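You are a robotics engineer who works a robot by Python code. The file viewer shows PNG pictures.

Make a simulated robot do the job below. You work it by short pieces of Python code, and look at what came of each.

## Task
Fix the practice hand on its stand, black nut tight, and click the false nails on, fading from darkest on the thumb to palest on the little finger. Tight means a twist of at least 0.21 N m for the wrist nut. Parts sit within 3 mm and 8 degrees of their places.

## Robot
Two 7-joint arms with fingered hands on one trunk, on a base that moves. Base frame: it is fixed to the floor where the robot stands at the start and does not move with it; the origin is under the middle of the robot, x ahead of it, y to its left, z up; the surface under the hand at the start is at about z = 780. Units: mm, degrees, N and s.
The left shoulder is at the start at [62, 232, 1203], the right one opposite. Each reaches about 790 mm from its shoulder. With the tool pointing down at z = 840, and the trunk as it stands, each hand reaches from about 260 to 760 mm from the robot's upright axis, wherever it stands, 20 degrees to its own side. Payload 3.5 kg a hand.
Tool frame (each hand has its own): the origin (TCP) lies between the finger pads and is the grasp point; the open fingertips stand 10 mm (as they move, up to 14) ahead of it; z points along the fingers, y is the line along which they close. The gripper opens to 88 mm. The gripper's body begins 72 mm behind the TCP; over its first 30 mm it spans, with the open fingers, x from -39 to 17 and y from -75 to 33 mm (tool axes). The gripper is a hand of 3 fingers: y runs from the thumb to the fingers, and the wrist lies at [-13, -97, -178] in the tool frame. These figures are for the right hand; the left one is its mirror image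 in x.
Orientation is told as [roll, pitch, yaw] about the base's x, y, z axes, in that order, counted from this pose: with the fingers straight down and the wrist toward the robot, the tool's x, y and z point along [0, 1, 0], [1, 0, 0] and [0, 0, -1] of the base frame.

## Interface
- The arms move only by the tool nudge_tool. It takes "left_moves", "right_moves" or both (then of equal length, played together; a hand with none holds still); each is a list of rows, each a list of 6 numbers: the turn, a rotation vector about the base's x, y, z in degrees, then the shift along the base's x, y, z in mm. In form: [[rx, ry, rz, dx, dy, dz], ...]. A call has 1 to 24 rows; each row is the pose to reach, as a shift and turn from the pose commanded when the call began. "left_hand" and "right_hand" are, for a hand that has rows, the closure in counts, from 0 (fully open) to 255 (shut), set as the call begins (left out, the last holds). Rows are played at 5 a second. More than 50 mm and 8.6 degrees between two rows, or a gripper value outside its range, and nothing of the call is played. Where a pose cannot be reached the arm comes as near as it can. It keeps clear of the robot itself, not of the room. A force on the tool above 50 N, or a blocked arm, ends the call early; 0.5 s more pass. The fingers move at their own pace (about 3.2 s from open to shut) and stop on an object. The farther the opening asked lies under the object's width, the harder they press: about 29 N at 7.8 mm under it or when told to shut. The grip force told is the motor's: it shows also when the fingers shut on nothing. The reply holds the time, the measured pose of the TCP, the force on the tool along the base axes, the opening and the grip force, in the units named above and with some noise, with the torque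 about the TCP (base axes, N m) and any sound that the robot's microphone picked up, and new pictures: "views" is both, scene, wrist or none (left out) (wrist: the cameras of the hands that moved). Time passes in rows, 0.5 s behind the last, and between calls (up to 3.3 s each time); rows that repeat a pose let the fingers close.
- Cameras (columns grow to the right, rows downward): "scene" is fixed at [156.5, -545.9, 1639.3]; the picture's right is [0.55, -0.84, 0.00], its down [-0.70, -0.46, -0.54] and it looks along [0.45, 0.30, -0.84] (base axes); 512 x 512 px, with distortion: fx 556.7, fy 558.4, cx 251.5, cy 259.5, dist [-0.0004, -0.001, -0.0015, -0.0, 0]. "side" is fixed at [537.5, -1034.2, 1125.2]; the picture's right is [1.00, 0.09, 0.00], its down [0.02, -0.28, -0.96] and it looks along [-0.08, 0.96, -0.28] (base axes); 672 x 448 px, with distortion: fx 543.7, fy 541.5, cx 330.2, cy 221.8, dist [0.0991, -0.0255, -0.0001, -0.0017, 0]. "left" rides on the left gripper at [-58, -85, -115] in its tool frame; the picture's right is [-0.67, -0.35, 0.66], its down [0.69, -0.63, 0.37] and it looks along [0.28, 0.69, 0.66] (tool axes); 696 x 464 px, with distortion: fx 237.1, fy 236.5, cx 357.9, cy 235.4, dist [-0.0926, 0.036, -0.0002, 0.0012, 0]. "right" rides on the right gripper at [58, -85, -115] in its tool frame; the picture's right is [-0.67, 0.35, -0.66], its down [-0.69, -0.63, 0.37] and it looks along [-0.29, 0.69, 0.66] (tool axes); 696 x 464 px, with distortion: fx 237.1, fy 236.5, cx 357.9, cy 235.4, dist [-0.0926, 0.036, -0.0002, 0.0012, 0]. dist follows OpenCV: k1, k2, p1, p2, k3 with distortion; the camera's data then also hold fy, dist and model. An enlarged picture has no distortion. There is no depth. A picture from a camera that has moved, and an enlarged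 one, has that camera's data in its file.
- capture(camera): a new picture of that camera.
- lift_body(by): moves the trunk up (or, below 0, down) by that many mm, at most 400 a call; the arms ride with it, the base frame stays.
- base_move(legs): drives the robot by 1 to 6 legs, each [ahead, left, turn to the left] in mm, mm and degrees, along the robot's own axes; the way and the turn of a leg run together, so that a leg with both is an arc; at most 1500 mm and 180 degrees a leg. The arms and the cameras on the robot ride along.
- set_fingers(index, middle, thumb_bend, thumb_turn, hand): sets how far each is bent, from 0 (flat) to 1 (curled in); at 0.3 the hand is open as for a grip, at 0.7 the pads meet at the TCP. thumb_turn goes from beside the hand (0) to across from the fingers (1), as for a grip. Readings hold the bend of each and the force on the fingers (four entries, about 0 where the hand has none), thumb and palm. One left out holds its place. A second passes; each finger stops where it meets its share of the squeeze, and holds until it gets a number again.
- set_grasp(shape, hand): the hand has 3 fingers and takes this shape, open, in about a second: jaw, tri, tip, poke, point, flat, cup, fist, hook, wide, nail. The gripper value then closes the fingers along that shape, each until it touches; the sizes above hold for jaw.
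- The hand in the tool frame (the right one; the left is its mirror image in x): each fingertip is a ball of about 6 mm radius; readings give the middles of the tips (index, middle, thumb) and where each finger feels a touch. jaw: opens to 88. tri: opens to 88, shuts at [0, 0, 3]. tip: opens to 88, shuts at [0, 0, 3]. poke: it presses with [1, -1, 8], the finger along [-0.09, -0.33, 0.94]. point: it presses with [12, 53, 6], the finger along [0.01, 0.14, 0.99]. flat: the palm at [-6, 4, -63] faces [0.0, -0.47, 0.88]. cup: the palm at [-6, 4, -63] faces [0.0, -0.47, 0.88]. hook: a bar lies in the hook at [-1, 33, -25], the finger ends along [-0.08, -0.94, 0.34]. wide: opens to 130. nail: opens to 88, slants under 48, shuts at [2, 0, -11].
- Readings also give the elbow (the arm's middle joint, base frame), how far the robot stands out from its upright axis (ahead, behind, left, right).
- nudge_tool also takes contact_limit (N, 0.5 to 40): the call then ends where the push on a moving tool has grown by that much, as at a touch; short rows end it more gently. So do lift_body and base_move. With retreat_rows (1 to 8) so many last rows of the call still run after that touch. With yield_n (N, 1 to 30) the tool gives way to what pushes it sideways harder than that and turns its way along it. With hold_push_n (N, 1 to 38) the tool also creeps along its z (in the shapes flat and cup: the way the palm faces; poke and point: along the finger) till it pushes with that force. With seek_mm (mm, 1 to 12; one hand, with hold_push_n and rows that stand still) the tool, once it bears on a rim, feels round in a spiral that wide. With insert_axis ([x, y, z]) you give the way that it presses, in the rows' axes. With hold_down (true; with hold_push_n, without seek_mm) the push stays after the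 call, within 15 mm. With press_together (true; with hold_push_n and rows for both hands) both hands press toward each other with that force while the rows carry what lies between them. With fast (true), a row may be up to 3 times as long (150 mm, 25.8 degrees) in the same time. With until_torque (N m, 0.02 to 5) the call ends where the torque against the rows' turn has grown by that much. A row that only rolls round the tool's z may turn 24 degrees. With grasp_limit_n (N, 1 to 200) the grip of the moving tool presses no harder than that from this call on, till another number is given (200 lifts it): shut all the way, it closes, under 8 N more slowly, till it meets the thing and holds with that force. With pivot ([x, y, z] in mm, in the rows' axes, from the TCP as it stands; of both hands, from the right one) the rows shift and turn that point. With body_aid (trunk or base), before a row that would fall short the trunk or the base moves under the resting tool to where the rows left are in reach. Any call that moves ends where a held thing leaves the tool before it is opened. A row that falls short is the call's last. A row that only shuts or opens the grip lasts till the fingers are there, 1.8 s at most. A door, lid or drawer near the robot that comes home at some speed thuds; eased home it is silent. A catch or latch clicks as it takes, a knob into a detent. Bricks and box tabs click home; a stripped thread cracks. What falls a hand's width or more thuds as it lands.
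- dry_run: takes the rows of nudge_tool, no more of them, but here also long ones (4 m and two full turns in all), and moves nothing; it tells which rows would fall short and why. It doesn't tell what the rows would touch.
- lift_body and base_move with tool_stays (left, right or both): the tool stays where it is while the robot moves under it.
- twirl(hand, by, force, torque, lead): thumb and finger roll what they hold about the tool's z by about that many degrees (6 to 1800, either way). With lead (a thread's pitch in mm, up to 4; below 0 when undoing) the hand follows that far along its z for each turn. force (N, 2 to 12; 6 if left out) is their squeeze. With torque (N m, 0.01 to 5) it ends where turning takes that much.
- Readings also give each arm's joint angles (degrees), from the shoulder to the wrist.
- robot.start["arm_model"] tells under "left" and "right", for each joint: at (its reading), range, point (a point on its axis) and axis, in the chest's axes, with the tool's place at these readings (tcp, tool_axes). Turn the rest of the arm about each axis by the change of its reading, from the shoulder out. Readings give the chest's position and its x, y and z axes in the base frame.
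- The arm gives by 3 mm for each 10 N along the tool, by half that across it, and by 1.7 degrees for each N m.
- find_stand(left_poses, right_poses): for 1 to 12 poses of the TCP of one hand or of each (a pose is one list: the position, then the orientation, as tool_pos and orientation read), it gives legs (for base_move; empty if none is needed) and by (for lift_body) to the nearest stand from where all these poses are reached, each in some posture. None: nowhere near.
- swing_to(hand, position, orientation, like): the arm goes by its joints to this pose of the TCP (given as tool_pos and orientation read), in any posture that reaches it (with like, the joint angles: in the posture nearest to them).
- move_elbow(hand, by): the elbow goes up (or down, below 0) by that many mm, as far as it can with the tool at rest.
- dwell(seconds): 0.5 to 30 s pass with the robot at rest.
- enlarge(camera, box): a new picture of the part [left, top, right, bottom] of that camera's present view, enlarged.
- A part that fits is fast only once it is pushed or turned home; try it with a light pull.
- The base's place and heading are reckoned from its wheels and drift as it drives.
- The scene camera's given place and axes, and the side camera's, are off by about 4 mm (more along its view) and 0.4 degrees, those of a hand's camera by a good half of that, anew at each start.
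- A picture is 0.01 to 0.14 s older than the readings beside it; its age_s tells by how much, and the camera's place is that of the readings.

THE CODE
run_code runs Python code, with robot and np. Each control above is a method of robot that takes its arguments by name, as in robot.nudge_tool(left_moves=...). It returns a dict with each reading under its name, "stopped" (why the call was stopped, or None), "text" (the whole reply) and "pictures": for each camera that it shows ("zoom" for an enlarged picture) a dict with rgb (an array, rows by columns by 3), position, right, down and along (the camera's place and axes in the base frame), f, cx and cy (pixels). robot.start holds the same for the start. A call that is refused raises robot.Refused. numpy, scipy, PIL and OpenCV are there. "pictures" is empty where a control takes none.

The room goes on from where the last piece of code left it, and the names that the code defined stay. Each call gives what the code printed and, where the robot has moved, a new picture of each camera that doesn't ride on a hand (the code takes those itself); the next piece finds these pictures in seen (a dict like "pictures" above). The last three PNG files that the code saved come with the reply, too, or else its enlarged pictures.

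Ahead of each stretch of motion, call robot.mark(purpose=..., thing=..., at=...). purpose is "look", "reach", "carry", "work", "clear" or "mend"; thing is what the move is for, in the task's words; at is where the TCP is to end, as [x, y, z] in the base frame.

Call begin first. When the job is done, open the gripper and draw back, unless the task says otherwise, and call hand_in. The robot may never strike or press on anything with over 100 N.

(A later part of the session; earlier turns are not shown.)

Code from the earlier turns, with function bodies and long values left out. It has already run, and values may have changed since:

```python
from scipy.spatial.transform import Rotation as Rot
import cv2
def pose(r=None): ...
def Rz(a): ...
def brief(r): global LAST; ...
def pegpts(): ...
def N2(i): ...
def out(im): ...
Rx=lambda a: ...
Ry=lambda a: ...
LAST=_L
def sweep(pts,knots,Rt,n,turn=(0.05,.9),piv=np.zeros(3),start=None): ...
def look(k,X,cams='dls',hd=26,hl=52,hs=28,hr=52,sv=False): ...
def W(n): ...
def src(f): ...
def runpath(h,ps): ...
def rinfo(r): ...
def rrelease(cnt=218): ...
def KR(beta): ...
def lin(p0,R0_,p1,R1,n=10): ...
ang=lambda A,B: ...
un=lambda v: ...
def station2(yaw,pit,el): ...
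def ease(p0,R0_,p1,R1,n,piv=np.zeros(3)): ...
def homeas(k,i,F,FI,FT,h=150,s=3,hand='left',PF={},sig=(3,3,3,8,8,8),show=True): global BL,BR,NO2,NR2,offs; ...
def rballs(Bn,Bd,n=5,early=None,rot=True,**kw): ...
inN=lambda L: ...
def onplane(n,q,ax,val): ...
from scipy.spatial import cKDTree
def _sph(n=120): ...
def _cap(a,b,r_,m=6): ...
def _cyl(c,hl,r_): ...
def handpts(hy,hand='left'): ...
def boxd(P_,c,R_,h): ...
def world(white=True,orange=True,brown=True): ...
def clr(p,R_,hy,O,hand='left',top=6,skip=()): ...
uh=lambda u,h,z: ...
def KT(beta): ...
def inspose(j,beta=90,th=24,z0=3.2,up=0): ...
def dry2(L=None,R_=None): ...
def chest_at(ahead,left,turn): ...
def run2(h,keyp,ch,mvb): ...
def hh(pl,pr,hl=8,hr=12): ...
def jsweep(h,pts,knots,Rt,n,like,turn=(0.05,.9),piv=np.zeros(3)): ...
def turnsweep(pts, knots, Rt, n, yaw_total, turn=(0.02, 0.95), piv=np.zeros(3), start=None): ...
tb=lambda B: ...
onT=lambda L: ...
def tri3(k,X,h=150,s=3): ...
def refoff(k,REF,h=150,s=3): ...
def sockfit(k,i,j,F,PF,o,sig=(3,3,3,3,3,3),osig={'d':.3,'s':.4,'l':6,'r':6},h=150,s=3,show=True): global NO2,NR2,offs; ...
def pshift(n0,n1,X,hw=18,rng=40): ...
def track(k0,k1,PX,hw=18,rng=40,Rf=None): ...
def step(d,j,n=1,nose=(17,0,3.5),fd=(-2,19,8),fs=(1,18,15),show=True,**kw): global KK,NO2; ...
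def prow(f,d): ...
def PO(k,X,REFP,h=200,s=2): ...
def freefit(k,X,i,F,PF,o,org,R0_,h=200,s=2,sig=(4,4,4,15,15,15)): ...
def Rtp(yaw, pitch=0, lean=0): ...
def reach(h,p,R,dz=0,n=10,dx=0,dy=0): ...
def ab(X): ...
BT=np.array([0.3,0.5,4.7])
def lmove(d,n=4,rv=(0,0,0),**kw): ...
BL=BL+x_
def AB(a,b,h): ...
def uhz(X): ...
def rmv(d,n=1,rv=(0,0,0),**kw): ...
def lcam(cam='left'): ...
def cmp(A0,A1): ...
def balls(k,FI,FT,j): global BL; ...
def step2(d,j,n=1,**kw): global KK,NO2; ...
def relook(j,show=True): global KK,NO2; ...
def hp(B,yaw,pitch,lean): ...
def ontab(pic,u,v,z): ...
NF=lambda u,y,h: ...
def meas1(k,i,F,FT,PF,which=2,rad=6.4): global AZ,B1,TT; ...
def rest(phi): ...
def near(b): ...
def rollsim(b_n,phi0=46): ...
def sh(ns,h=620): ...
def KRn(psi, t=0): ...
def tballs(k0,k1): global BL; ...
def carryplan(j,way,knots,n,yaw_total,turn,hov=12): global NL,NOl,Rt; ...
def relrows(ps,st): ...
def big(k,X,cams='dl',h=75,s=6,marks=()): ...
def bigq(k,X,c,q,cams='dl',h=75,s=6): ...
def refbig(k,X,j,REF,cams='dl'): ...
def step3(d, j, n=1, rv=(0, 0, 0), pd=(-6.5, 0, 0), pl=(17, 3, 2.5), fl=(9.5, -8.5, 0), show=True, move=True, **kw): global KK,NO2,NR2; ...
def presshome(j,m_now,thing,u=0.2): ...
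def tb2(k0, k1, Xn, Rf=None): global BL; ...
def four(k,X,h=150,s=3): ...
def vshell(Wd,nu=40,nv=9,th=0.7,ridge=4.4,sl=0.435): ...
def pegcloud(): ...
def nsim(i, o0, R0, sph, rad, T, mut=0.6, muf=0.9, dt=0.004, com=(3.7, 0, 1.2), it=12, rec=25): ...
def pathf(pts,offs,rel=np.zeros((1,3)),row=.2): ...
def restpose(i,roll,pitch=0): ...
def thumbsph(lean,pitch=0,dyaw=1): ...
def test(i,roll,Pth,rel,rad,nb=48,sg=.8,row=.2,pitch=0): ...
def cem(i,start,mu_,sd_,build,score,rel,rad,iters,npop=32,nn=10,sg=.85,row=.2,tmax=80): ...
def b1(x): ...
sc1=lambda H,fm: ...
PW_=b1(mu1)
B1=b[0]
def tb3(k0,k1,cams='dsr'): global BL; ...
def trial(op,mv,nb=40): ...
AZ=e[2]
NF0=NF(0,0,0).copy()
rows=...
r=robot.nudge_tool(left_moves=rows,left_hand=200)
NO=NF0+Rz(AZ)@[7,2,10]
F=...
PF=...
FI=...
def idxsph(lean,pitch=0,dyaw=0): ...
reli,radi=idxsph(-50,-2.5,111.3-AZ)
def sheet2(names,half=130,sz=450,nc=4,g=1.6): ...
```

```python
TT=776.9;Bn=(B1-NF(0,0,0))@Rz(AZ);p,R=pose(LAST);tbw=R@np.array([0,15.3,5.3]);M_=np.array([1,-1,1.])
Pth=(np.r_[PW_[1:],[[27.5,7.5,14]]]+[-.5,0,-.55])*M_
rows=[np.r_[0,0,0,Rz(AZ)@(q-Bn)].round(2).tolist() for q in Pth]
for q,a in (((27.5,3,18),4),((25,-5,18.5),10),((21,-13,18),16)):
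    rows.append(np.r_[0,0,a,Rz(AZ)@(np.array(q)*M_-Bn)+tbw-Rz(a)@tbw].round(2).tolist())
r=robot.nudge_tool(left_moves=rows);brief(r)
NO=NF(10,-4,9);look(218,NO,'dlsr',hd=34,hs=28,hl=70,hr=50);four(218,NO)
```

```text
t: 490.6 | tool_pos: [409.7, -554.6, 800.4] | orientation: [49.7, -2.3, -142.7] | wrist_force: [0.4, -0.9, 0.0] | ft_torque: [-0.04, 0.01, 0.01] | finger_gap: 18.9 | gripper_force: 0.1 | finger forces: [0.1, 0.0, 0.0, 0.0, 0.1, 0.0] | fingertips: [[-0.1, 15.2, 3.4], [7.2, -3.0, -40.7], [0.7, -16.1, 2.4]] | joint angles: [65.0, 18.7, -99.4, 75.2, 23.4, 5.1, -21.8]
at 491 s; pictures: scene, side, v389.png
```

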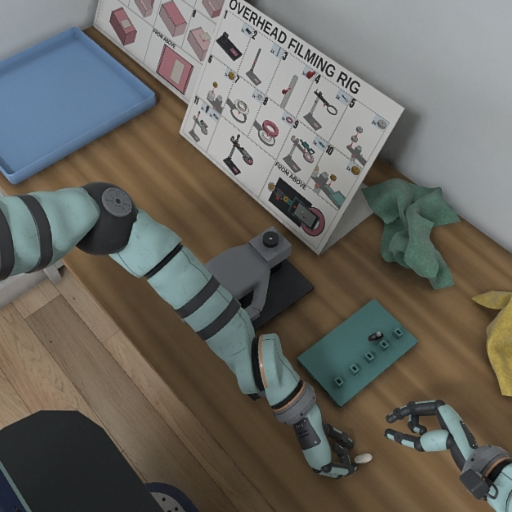

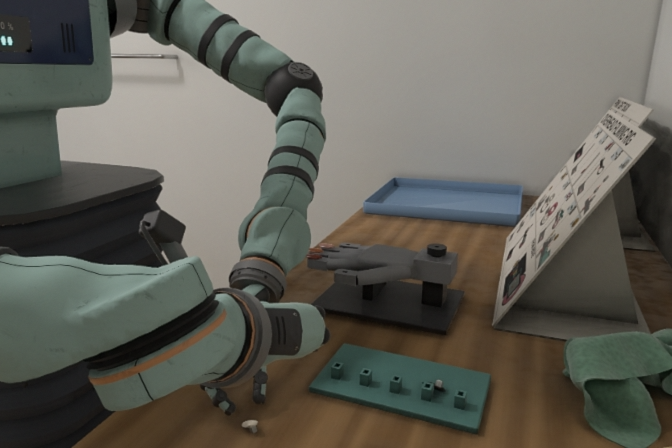

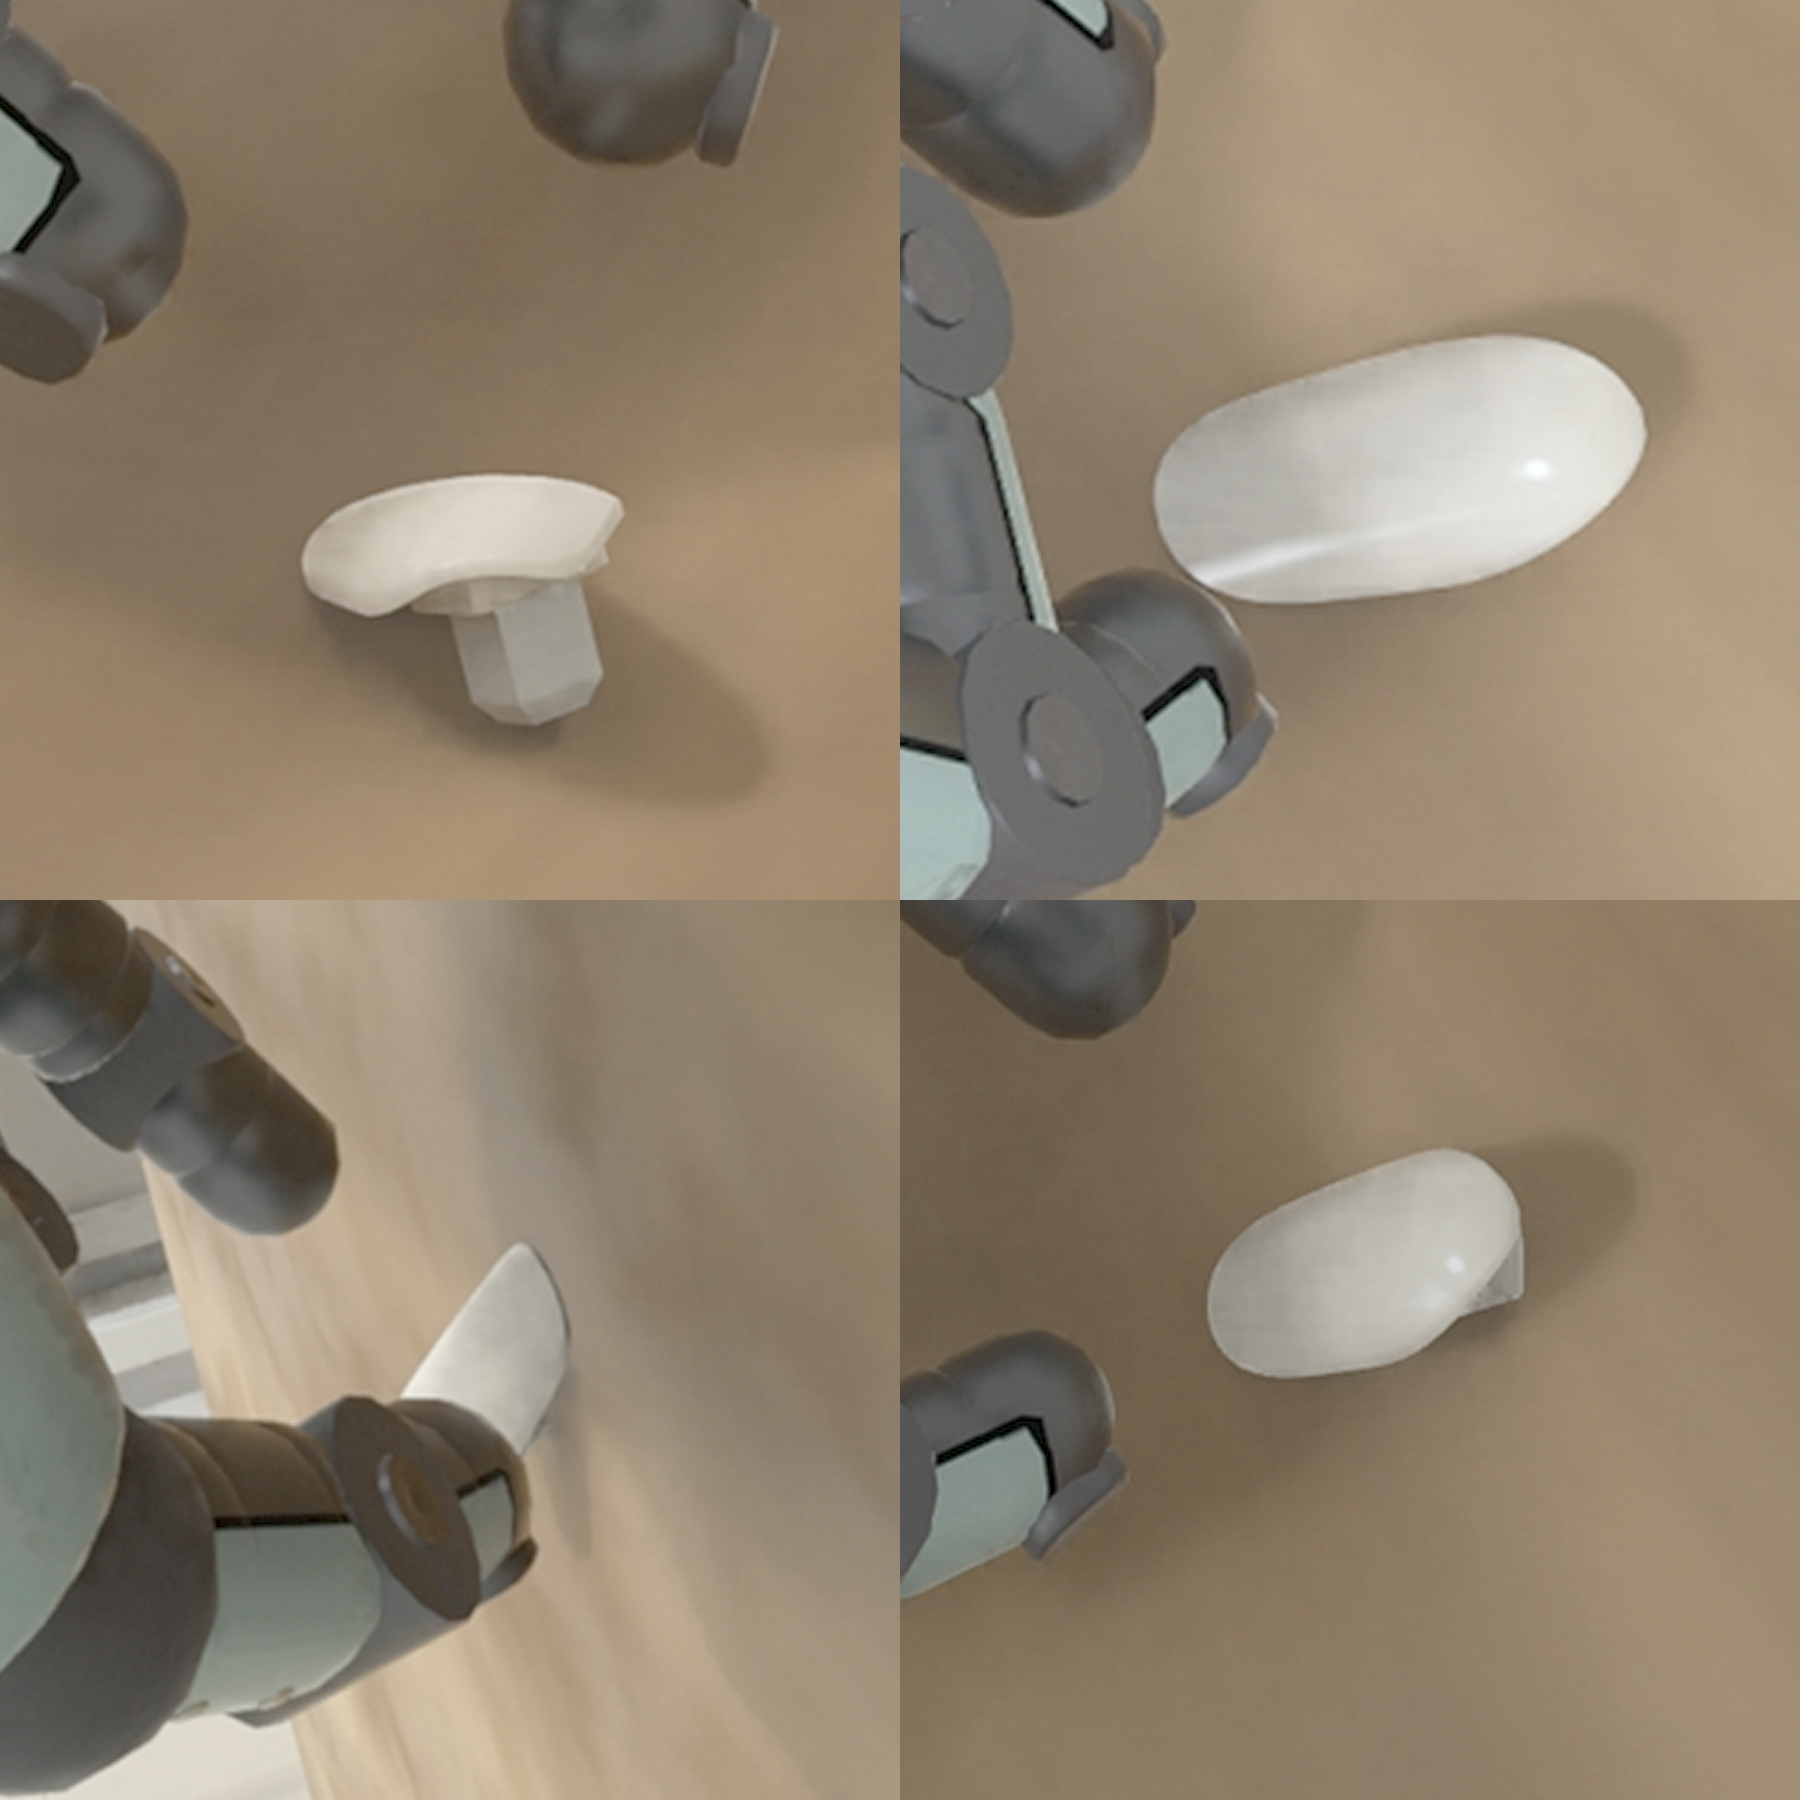

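```python
NO2=NF(3,-5,6.4);NR2=Rz(AZ+20)@Ry(27.8)
F={'d':[(302,560),(313,531),(347,507),(405,488),(475,475),(545,477),(593,486),(620,500),(623,515),(607,543),(310,588),(340,606),(373,616)],
   's':[(1154,495),(1166,452),(1200,419),(1280,388),(1370,359),(1460,339),(1520,335),(1580,350),(1625,385),(1646,432),(1630,477),(1585,523),(1525,566),(1450,588),(1370,598),(1290,603),(1235,598),(1190,573),(1163,535)],
   'l':[(522,1243),(495,1267),(455,1325),(405,1393),(545,1275),(564,1320),(565,1365),(545,1418)],
   'r':[(1207,1305),(1219,1260),(1257,1223),(1328,1190),(1400,1160),(1445,1148),(1490,1163),(1517,1198),(1520,1233),(1447,1325),(1405,1356),(1345,1370),(1282,1378),(1232,1359)]}
PF={'d':[(462,660),(472,705),(492,719),(537,725),(590,703),(603,675),(592,627)],'r':[(1524,1293),(1492,1308)]}
FT={'d':[(503,35),(514,92),(541,135),(585,160),(635,167),(680,155)],'s':[(1152,50),(1155,95),(1143,148),(1115,190),(1075,213),(1035,219)],'r':[(1172,935),(1161,985),(1130,1022),(1088,1040),(1048,1036)]}
FI={'d':[(160,140),(180,175),(188,222),(175,272),(148,312),(120,335)],'s':[(1100,578),(1140,568),(1190,581),(1232,618),(1253,668)],'r':[(1003,1335),(1038,1330),(1075,1344),(1104,1380),(1115,1425)],'l':[(332,1125),(339,1163),(329,1203),(299,1229),(264,1234),(229,1221)]}
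homeas(218,1,F,FI,FT,PF=PF,sig=(3,3,3,.5,1,10),show=False);e=Rot.from_matrix(NR2).as_euler('xyz',degrees=True);AZ=e[2];TT=(NO2+pegpts()@NR2.T)[:,2].min();print(NO2,e,TT,(BL-NF(0,0,0))@Rz(AZ))
NR2=Rz(AZ)@Ry(27.8);p,R=pose(LAST);err=BL.mean(0)-(p+R@BT)
Rk=Rtp(AZ+90.7-360,-2.4,-50)
ps=sweep([NF(9,0,14)-err,NF(0,-0.4,9.5)-err],[0,.55,1],Rk,6,turn=(0,.7),piv=BT,start=(p,R))
nn=NO2+N2(1)@NR2.T
print([cKDTree(nn).query(np.concatenate(list(handpts(15.3).values()))@R_.T+p_+err)[0].min().round(1) for p_,R_ in ps],runpath('left',ps))
```

```text
nail [-0.87 -0.82 -0.52  0.52 -0.05 -0.37] peg tip [-0.86 -0.76 -6.52] cost 41.7 {'d218_n': [0.3, 1.4], 's218_n': [2.1, -1.0], 'l218_n': [-4.8, 11.9], 'r218_n': [-12.0, -36.7]}
(np.float64(5.82), np.float64(0.64)) (np.float64(6.48), np.float64(0.38)) 
balls in nail [[ 16.34  12.05  21.4 ]
 [ 15.34 -18.79  21.02]] 
read [[ 13.08  12.27  20.68]
 [ 12.03 -19.04  20.4 ]]
balls in tool [[ -2.45  15.09   4.  ]
 [ -1.74 -15.75   3.1 ]]
nail in left tool [ 4.65  1.67 29.29] [ -2.95 -21.98   0.71]
nail in right tool [-77.18 -15.14  71.47] [ -39.97 -135.13  111.47]
[ 422.82 -575.26  783.24] [  0.33  27.75 129.77] 776.8099359507383 [[ 24.46  11.93  17.83]
 [ 23.31 -18.91  17.8 ]]
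[np.float64(12.8), np.float64(10.4), np.float64(7.9), np.float64(5.2), np.float64(3.6), np.float64(2.9)] err 0 minmg 37 endmg 37 zw 912 q [ 64.  14. -99.  67.  24.   6. -21.] elb [ 394. -177. 1076.] wr [ 417. -411.  912.]
at 491 s; pictures: none, as the robot has not moved
```

```python
robot.mark(purpose='mend',thing='palest false nail',at=ps[-1][0].round(1).tolist())
r=robot.nudge_tool(left_moves=relrows(ps,(p,R)));brief(r)
NO=NF(1,0,8);look(219,NO,'dlsr',hd=30,hs=28,hl=70,hr=50);four(219,NO)
```

```text
t: 492.0 | tool_pos: [423.9, -575.4, 792.4] | orientation: [50.2, -2.4, -139.6] | wrist_force: [-0.1, 0.3, 0.0] | ft_torque: [-0.01, 0.0, -0.01] | finger_gap: 18.9 | gripper_force: 0.0 | finger forces: [0.1, 0.0, 0.1, 0.0, 0.1, 0.0] | fingertips: [[-0.1, 15.2, 3.4], [7.2, -3.0, -40.7], [0.7, -16.1, 2.4]] | joint angles: [63.7, 14.1, -97.7, 67.7, 23.3, 5.7, -21.6]
at 492 s; pictures: scene, side, v390.png
```

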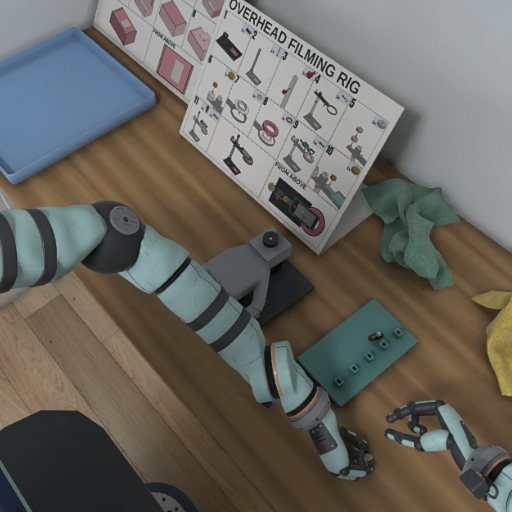

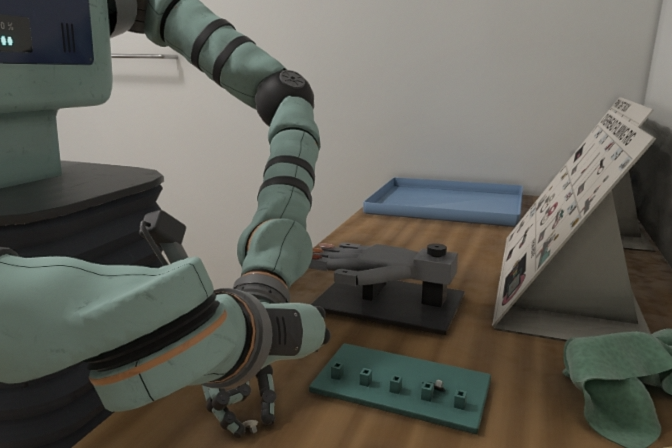

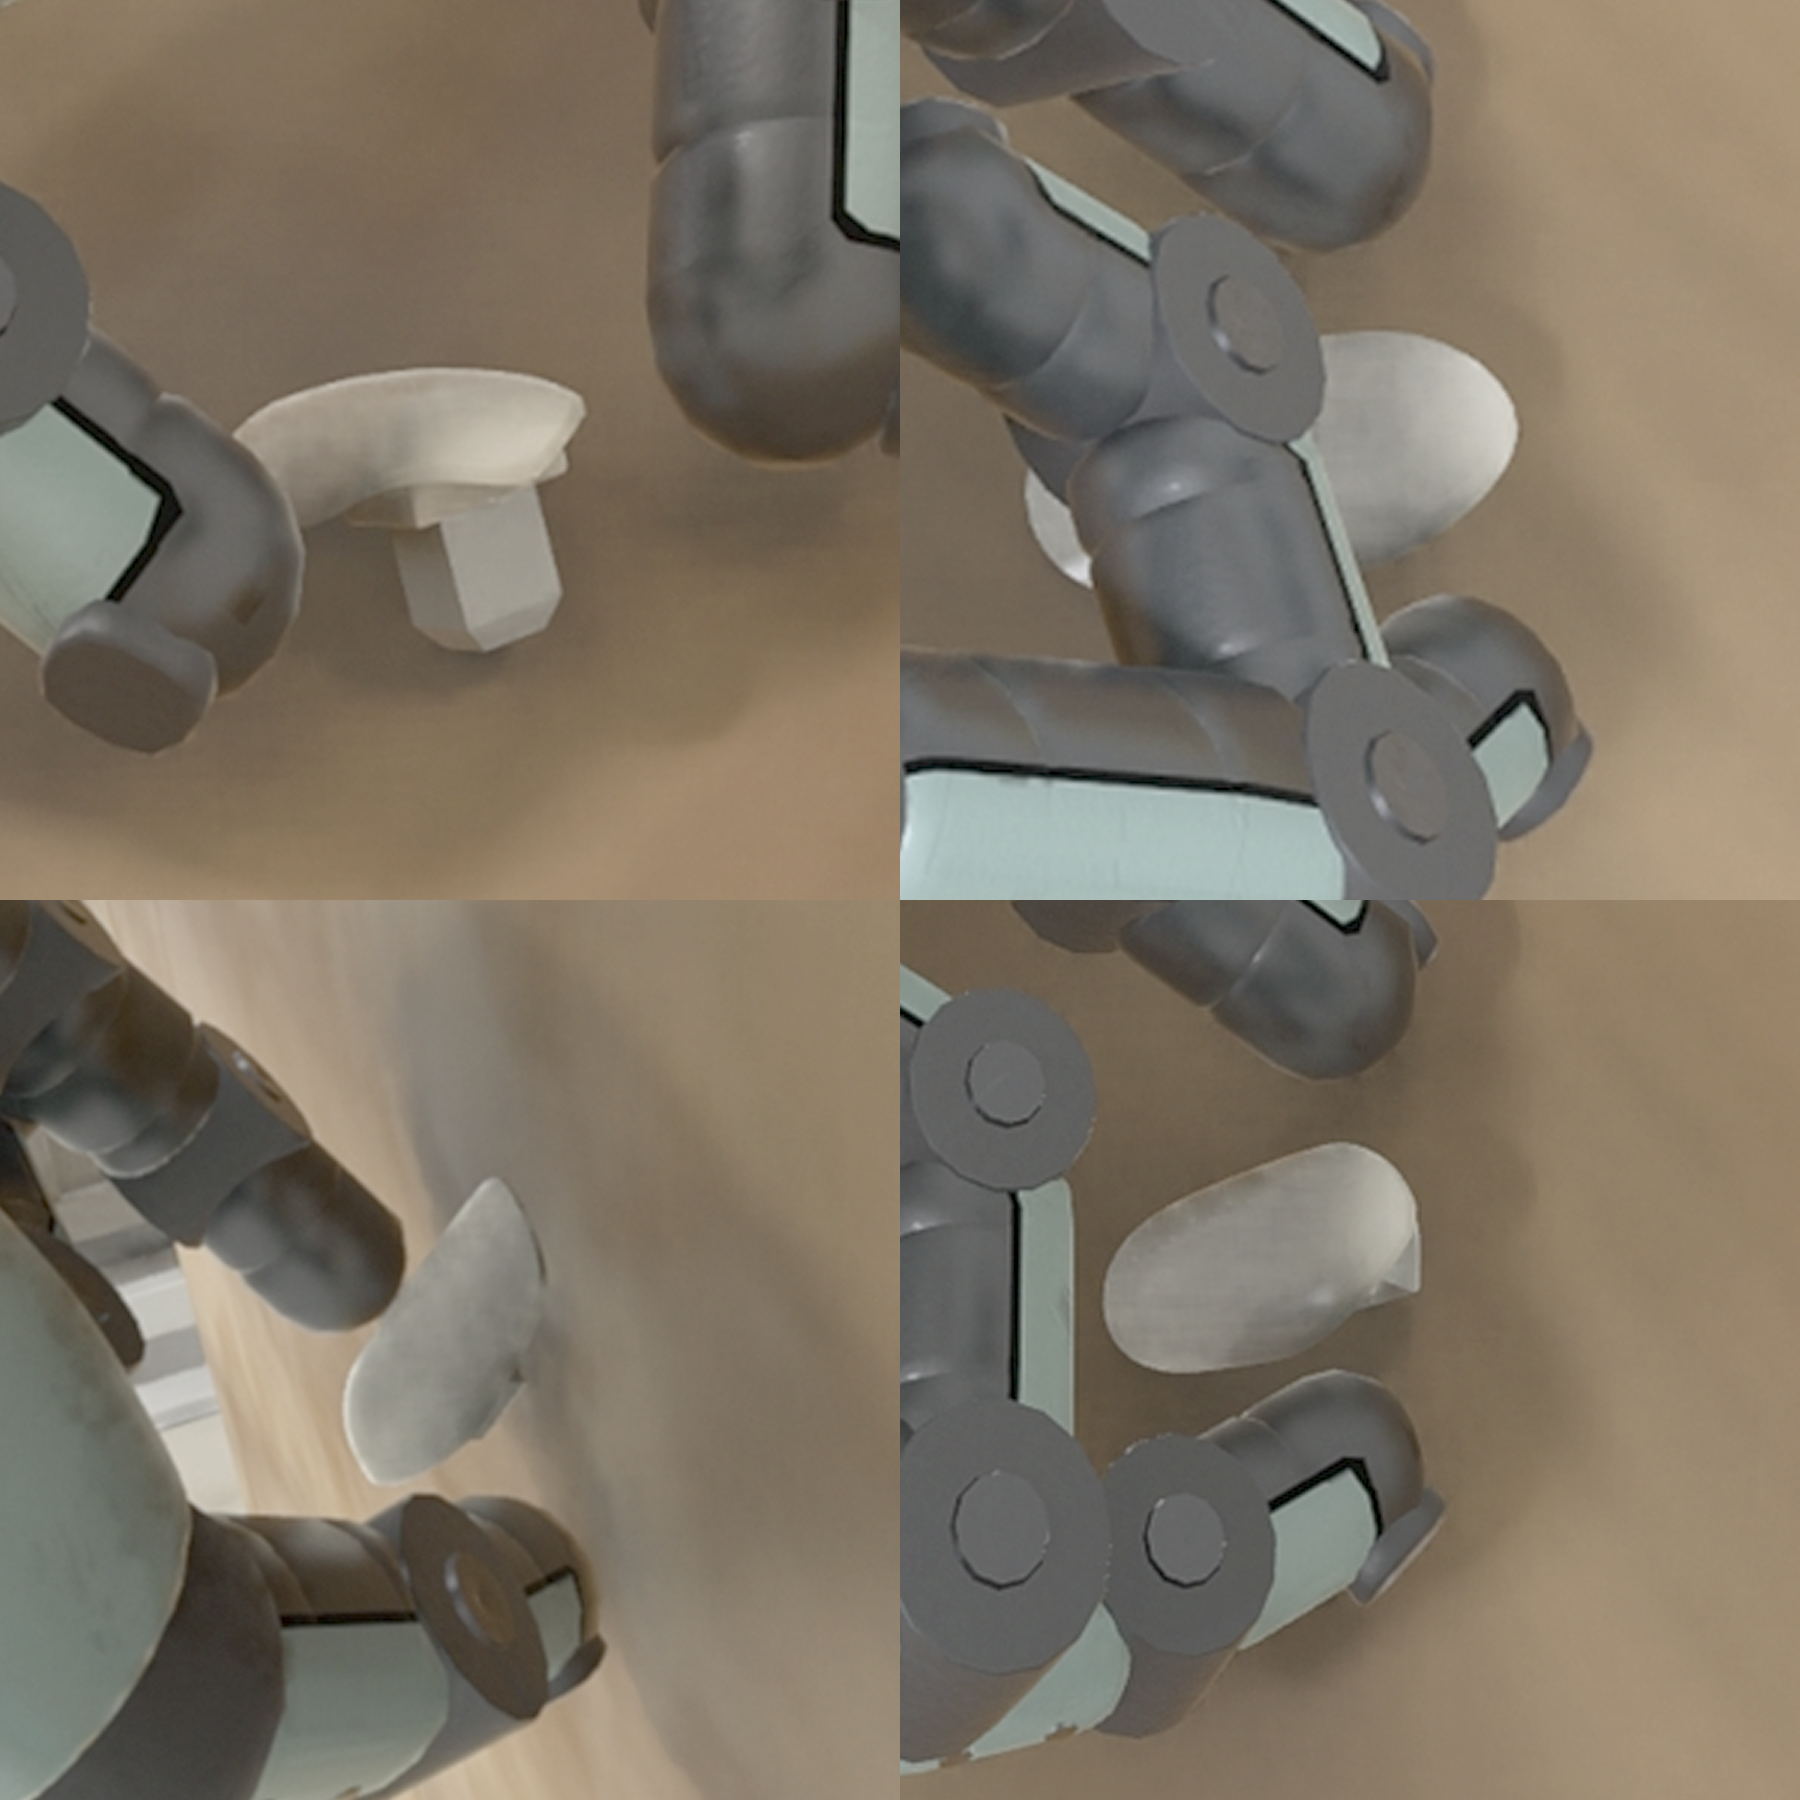

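```python
F={'d':[(238,432),(272,404),(337,381),(417,367),(495,369),(550,380),(582,397),(585,412),(567,445),(302,529)],
   's':[(1325,336),(1390,331),(1450,346),(1496,381),(1518,428),(1501,473),(1456,519),(1396,556),(1025,492),(1040,540),(1075,578)],
   'l':[(492,1177),(465,1202),(430,1255),(392,1315),(356,1370),(343,1405),(352,1447),(377,1483),(410,1476),(450,1452),(515,1210),(537,1260),(538,1305),(522,1355)],
   'r':[(1103,1299),(1115,1254),(1153,1217),(1224,1184),(1296,1154),(1341,1142),(1386,1157),(1413,1192),(1416,1227),(1343,1319),(1301,1350),(1241,1364),(1178,1373),(1128,1353)]}
PF={'d':[(402,577),(414,628),(437,644),(488,651),(548,626),(562,594),(550,540)],'r':[(1420,1289),(1388,1303)]}
FT={'d':[(646,300),(658,367),(690,423),(740,456),(800,464),(855,448)],'s':[(1428,90),(1432,130),(1420,185),(1391,226),(1352,247),(1310,252)],'r':[(1415,978),(1403,1025),(1372,1062),(1332,1080),(1292,1077)]}
FI={'d':[(272,480),(296,520),(304,565),(292,620),(262,668),(230,693)],'s':[(1410,605),(1450,595),(1500,608),(1545,648),(1570,700)],'r':[(1303,1376),(1340,1370),(1378,1385),(1408,1420),(1422,1468)],'l':[(398,1222),(405,1260),(395,1300),(365,1326),(330,1332),(295,1319)]}
homeas(219,1,F,FI,FT,PF=PF,sig=(.3,.3,.3,.3,.3,.5));print((BL-NF(0,0,0))@Rz(AZ))
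```

```text
nail [-0.06 -0.04  0.    0.02  0.   -0.11] peg tip [-0.06 -0.04 -6.  ] cost 50.4 {'d219_n': [0.6, 1.6], 's219_n': [1.5, -1.5], 'l219_n': [-13.0, 9.4], 'r219_n': [-12.5, -36.3]}
(np.float64(5.76), np.float64(0.52)) (np.float64(6.52), np.float64(0.19)) 
balls in nail [[ -2.1   14.28   2.  ]
 [ -1.38 -16.47   2.55]] 
read [[ -6.6   15.76   2.06]
 [ -6.03 -15.56   2.27]]
balls in tool [[ -3.81  13.59   4.2 ]
 [ -3.05 -17.14   2.84]]
nail in left tool [-5.95 -0.81  4.97] [ -1.5  -22.55  -2.04]
nail in right tool [-77.02 -15.16  71.47] [ -39.88 -135.43  111.06]
[[ -0.9   14.29   9.2 ]
 [ -0.06 -16.47   9.37]]
at 492 s; pictures: v391.png
```

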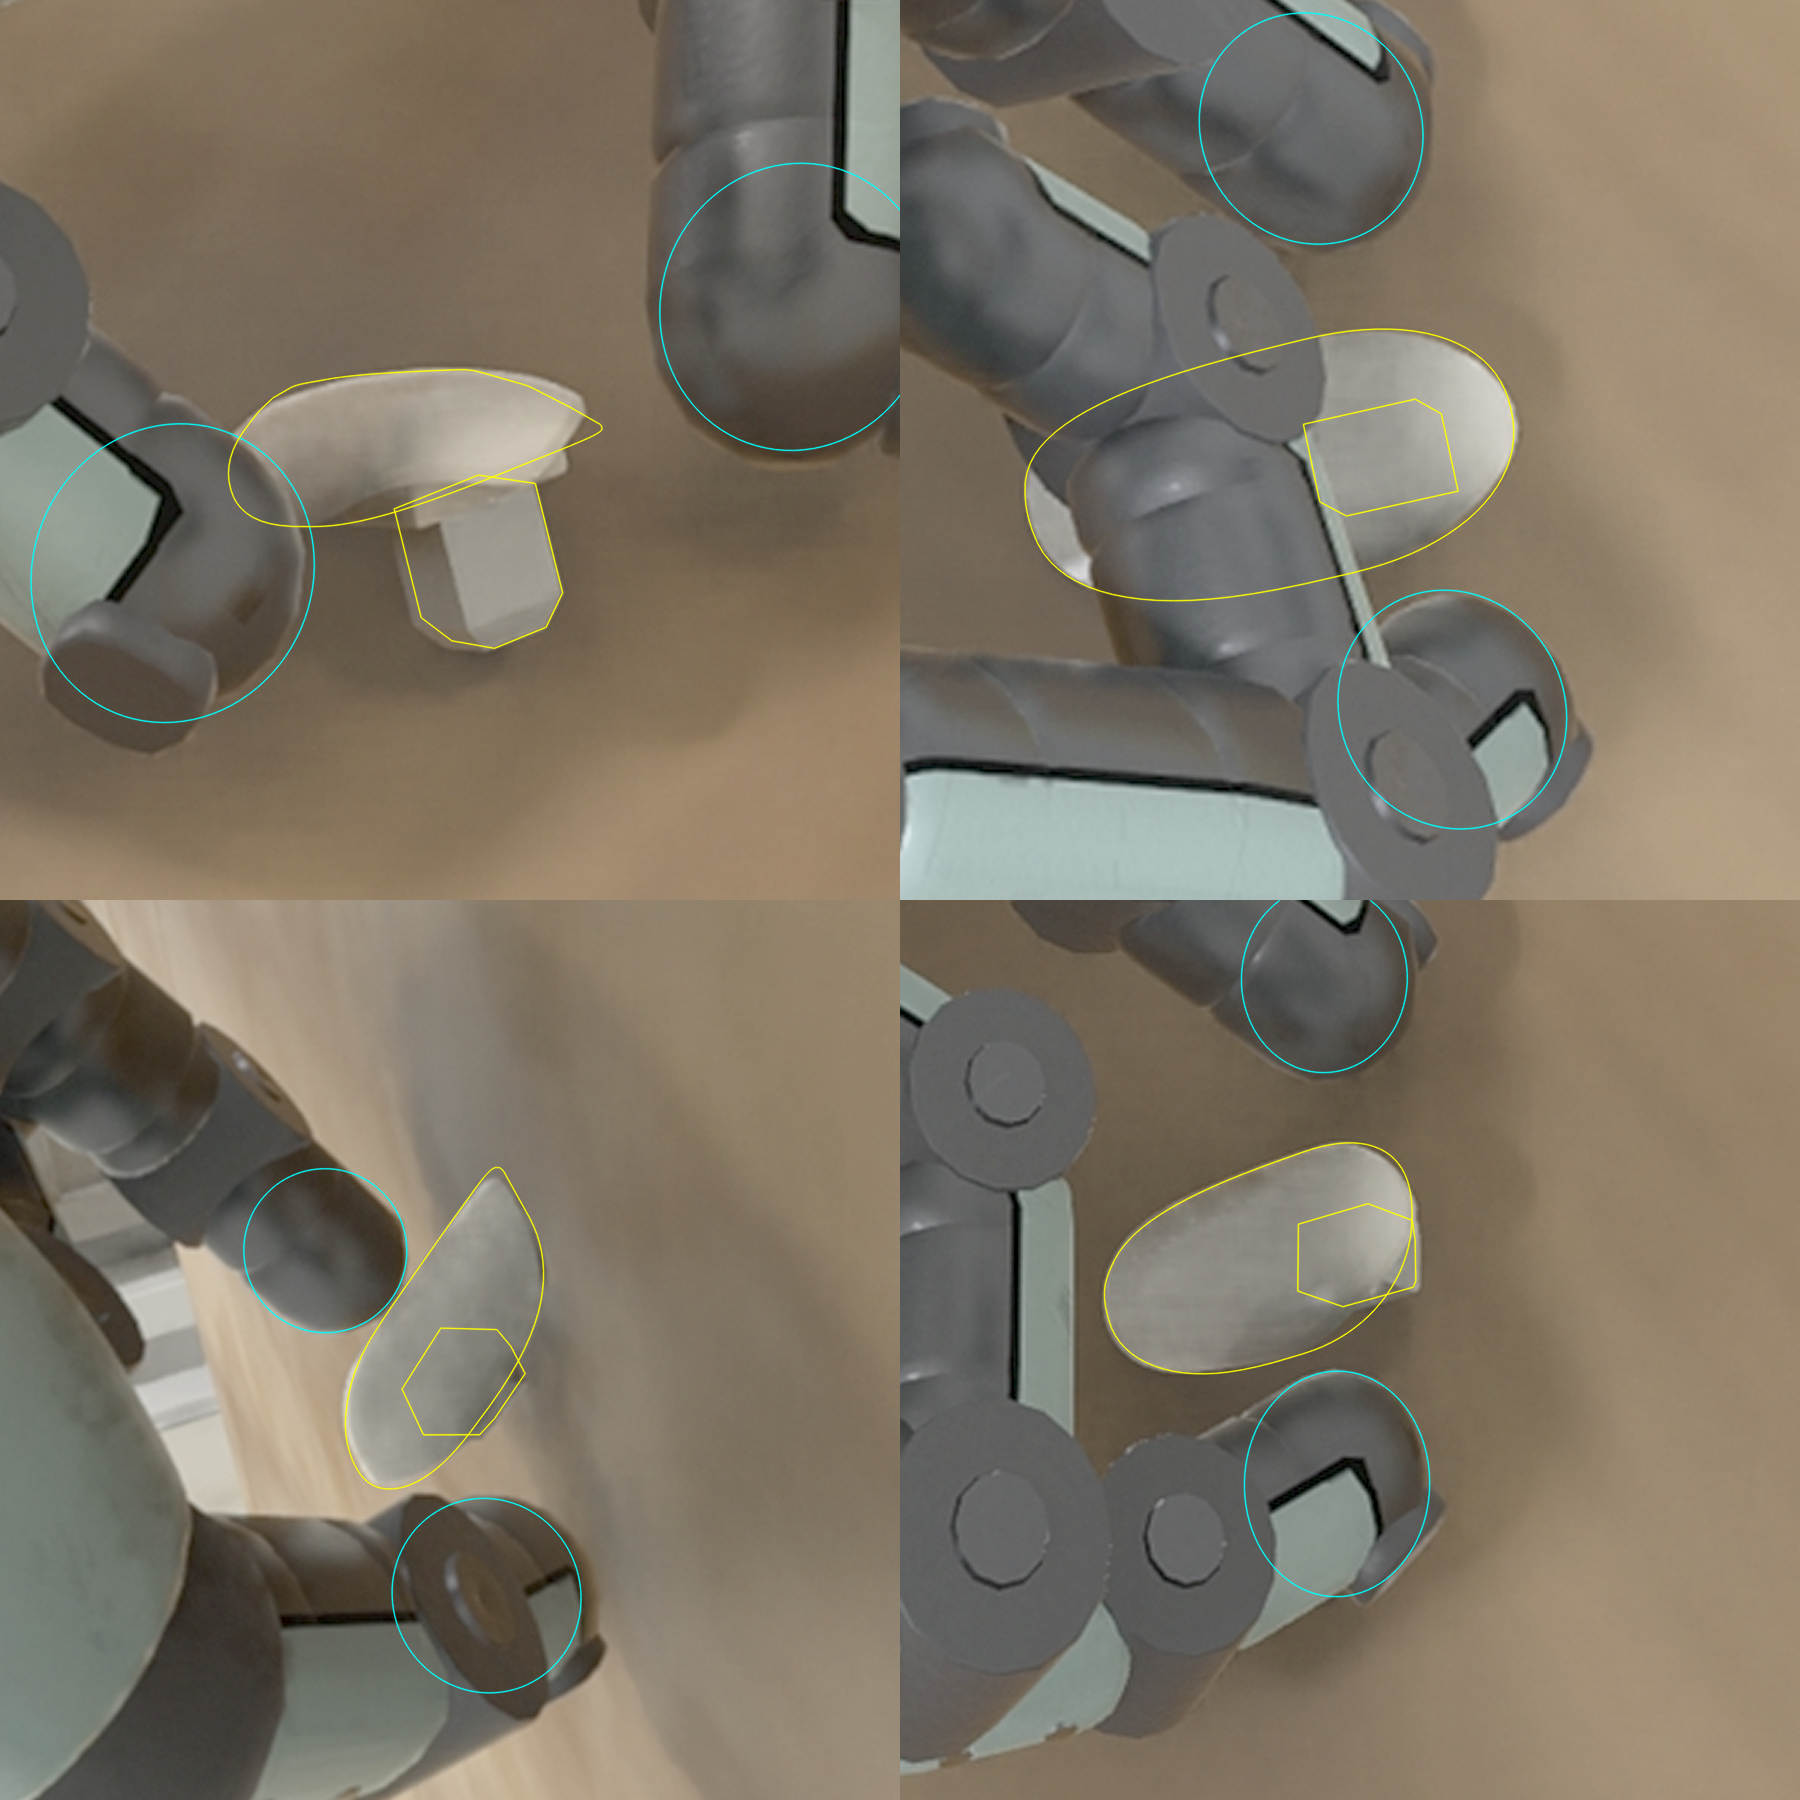

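```python
d=Rz(AZ)@np.array([0.7,0.55,-0.65])
r=robot.nudge_tool(left_moves=[np.r_[0,0,0,d*a].round(3).tolist() for a in (.5,.85,1)],left_hand=213);brief(r)
look(220,NO,'dlsr',hd=30,hs=28,hl=70,hr=50);four(220,NO);tb3(219,220,'ds')
```

```text
t: 493.1 | tool_pos: [423.8, -575.3, 790.5] | orientation: [50.2, -2.4, -139.5] | wrist_force: [-0.9, 0.8, -0.3] | ft_torque: [0.02, 0.0, -0.02] | finger_gap: 14.4 | gripper_force: 0.2 | finger forces: [0.0, 0.0, 0.1, 0.0, 0.1, 0.0] | fingertips: [[-1.0, 14.2, 4.4], [6.3, -2.7, -38.7], [0.5, -13.0, 1.4]] | joint angles: [63.4, 13.9, -97.6, 67.5, 23.2, 5.7, -21.7]
[('d', [5.4, 2.2], 0.95), ('s', [-2.7, -4.3], 0.96)] shift [ 0.12 -0.81 -0.74] res 0.28
[('d', [-24.2, 13.5], 0.99), ('s', [1.2, 22.8], 0.99)] shift [ 0.42  3.45 -0.9 ] res 0.08
nail [[ -1.64  13.47   1.39]
 [ -0.59 -13.03   1.94]] 
NF [[ -0.78  13.48   8.46]
 [  0.36 -13.03   8.46]]
at 493 s; pictures: scene, side, v392.png
```

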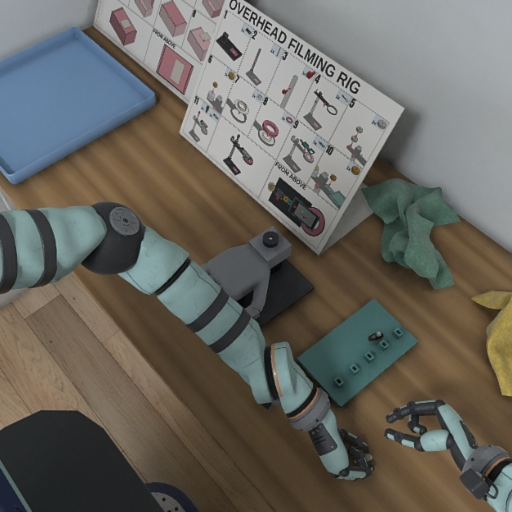

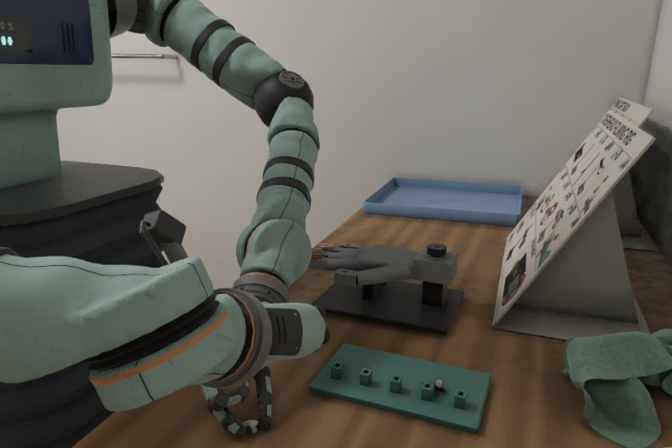

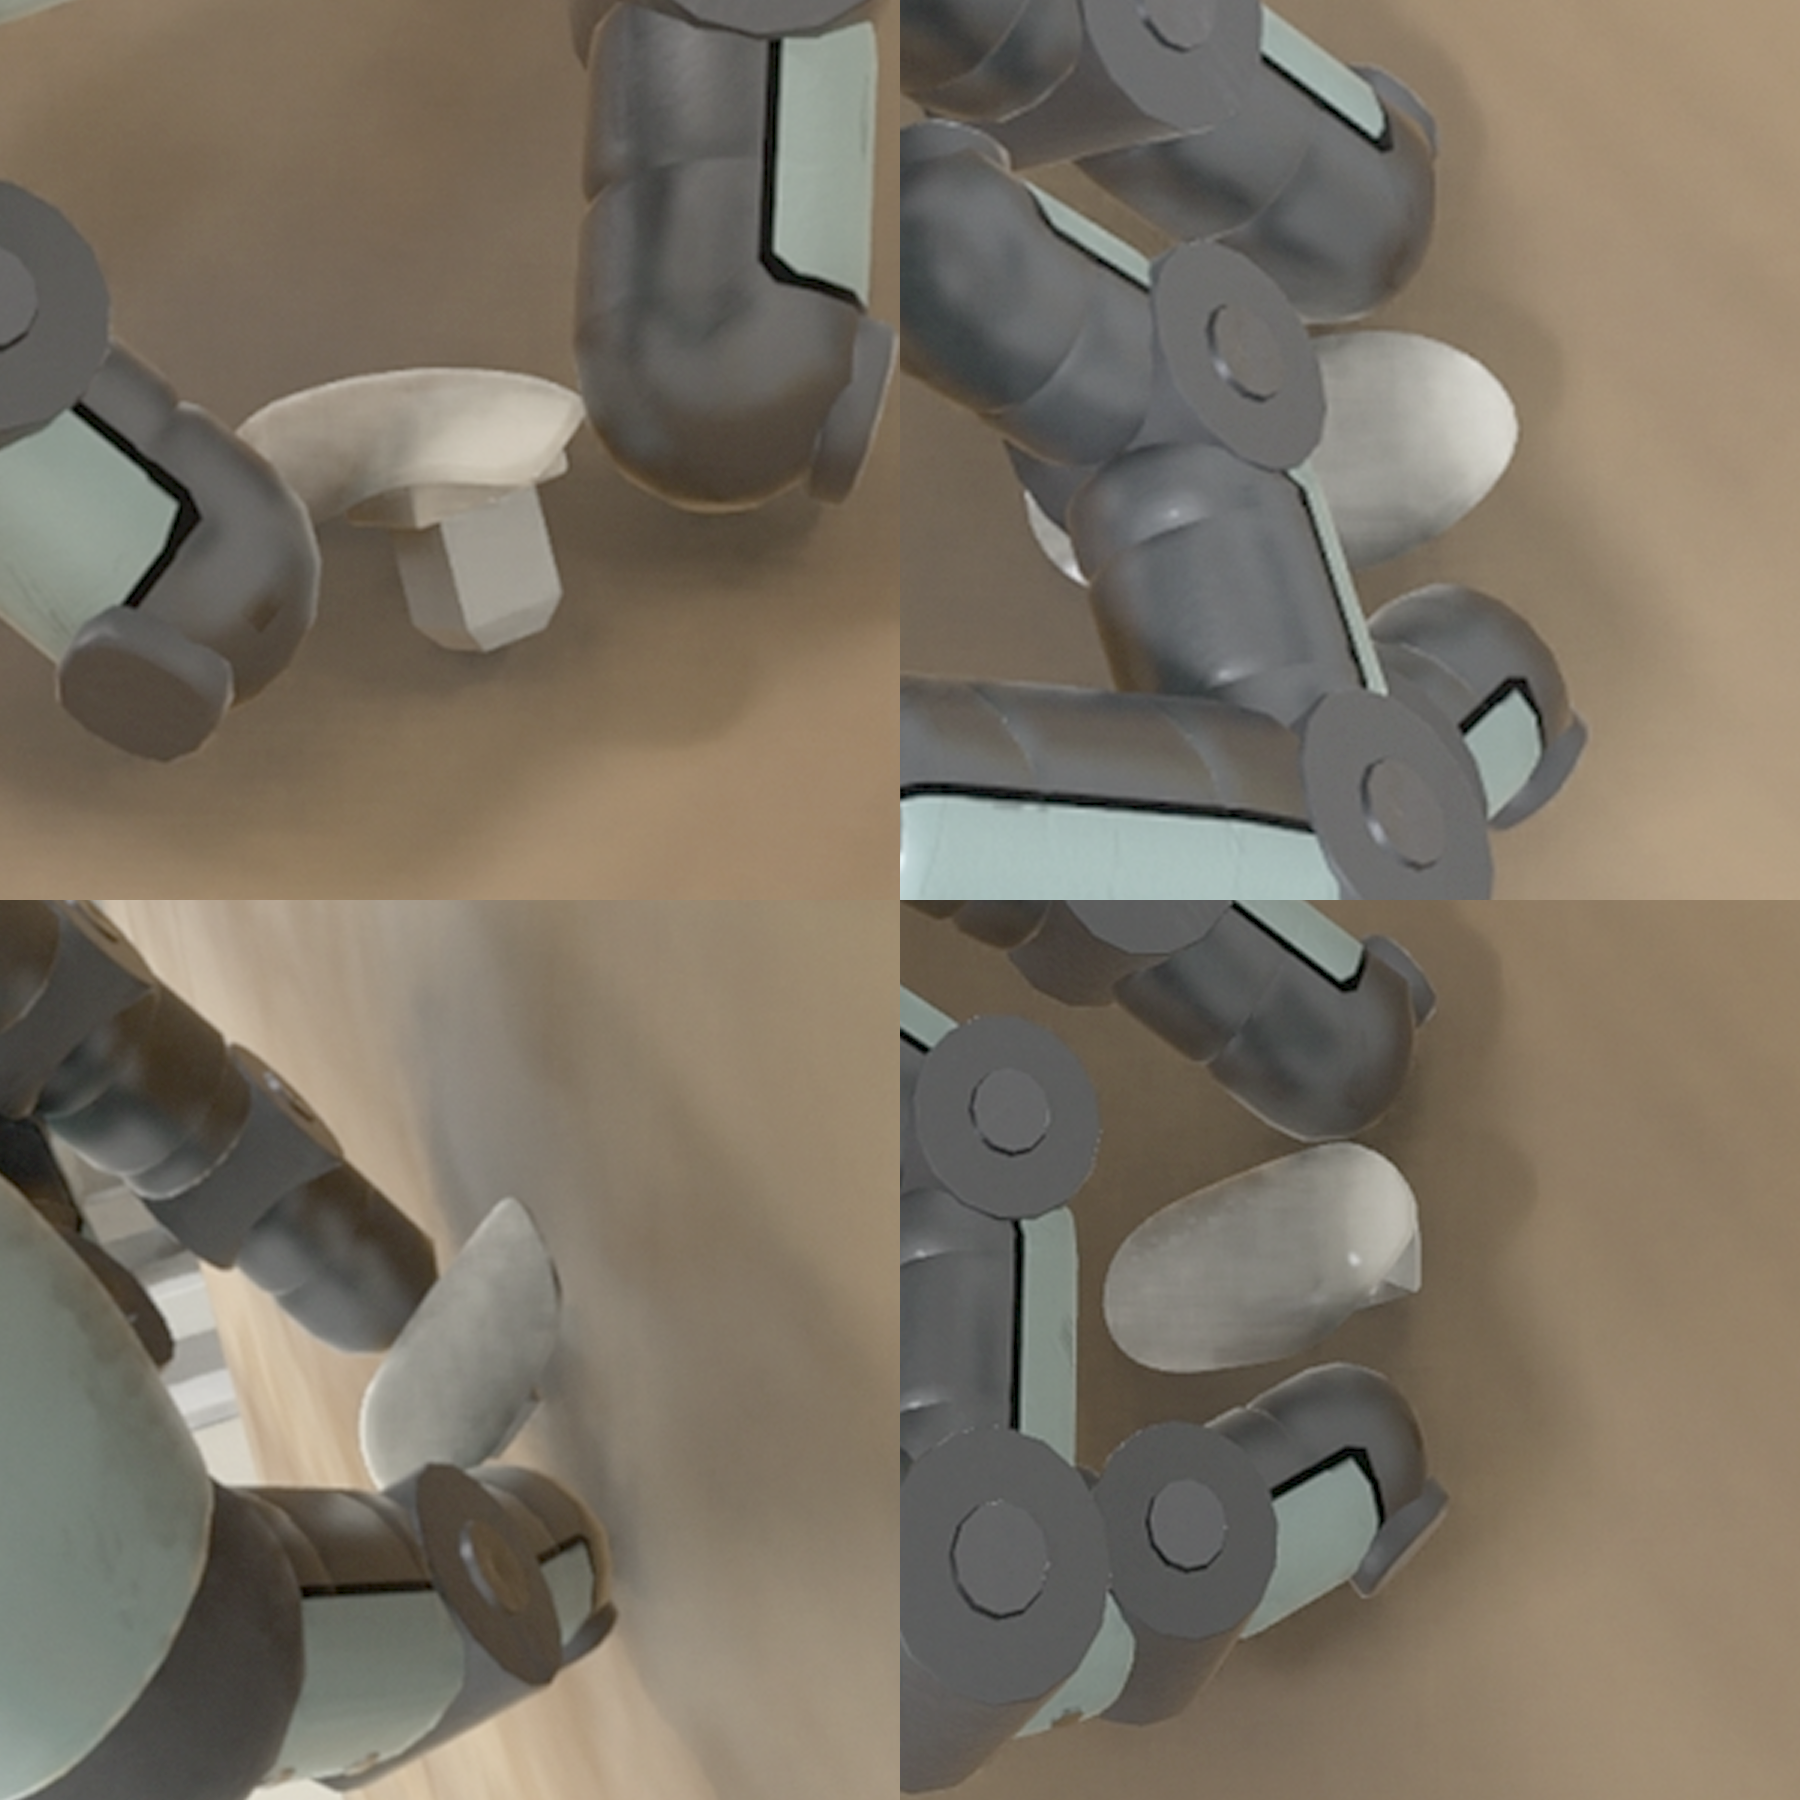

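```python
r=robot.nudge_tool(left_moves=[[0]*6],left_hand=225,grasp_limit_n=1.6);brief(r)
look(221,NO,'dlsr',hd=30,hs=28,hl=70,hr=50);four(221,NO);tb3(220,221,'ds')
```

```text
t: 494.0 | tool_pos: [423.7, -575.3, 790.4] | orientation: [50.2, -2.4, -139.5] | wrist_force: [0.2, -0.3, -0.1] | mean force: [0.09, 0.14, -0.1] | ft_torque: [-0.01, 0.0, 0.01] | finger_gap: 10.3 | gripper_force: 1.7 | finger forces: [0.8, 0.0, 0.0, 0.0, 0.7, 0.0] | fingertips: [[-1.2, 10.3, 3.7], [7.3, -2.9, -41.2], [-0.4, -12.5, 2.8]] | touch: [[-0.9, 4.7, 1.8], -, [-0.6, -6.7, 1.6]] | joint angles: [63.4, 13.9, -97.6, 67.5, 23.2, 5.7, -21.7]
[('d', [20.0, -6.0], 0.98), ('s', [-10.1, -16.8], 0.94)] shift [ 0.76 -3.04 -0.91] res 0.9
[('d', [-10.0, 7.0], 0.99), ('s', [1.8, 11.0], 0.98)] shift [-0.03  1.59 -0.42] res 0.49
nail [[ -0.54  10.44   0.95]
 [ -0.42 -11.43   1.55]] 
NF [[ -0.02  10.44   7.55]
 [  0.33 -11.43   8.04]]
at 494 s; pictures: scene, side, v393.png
```

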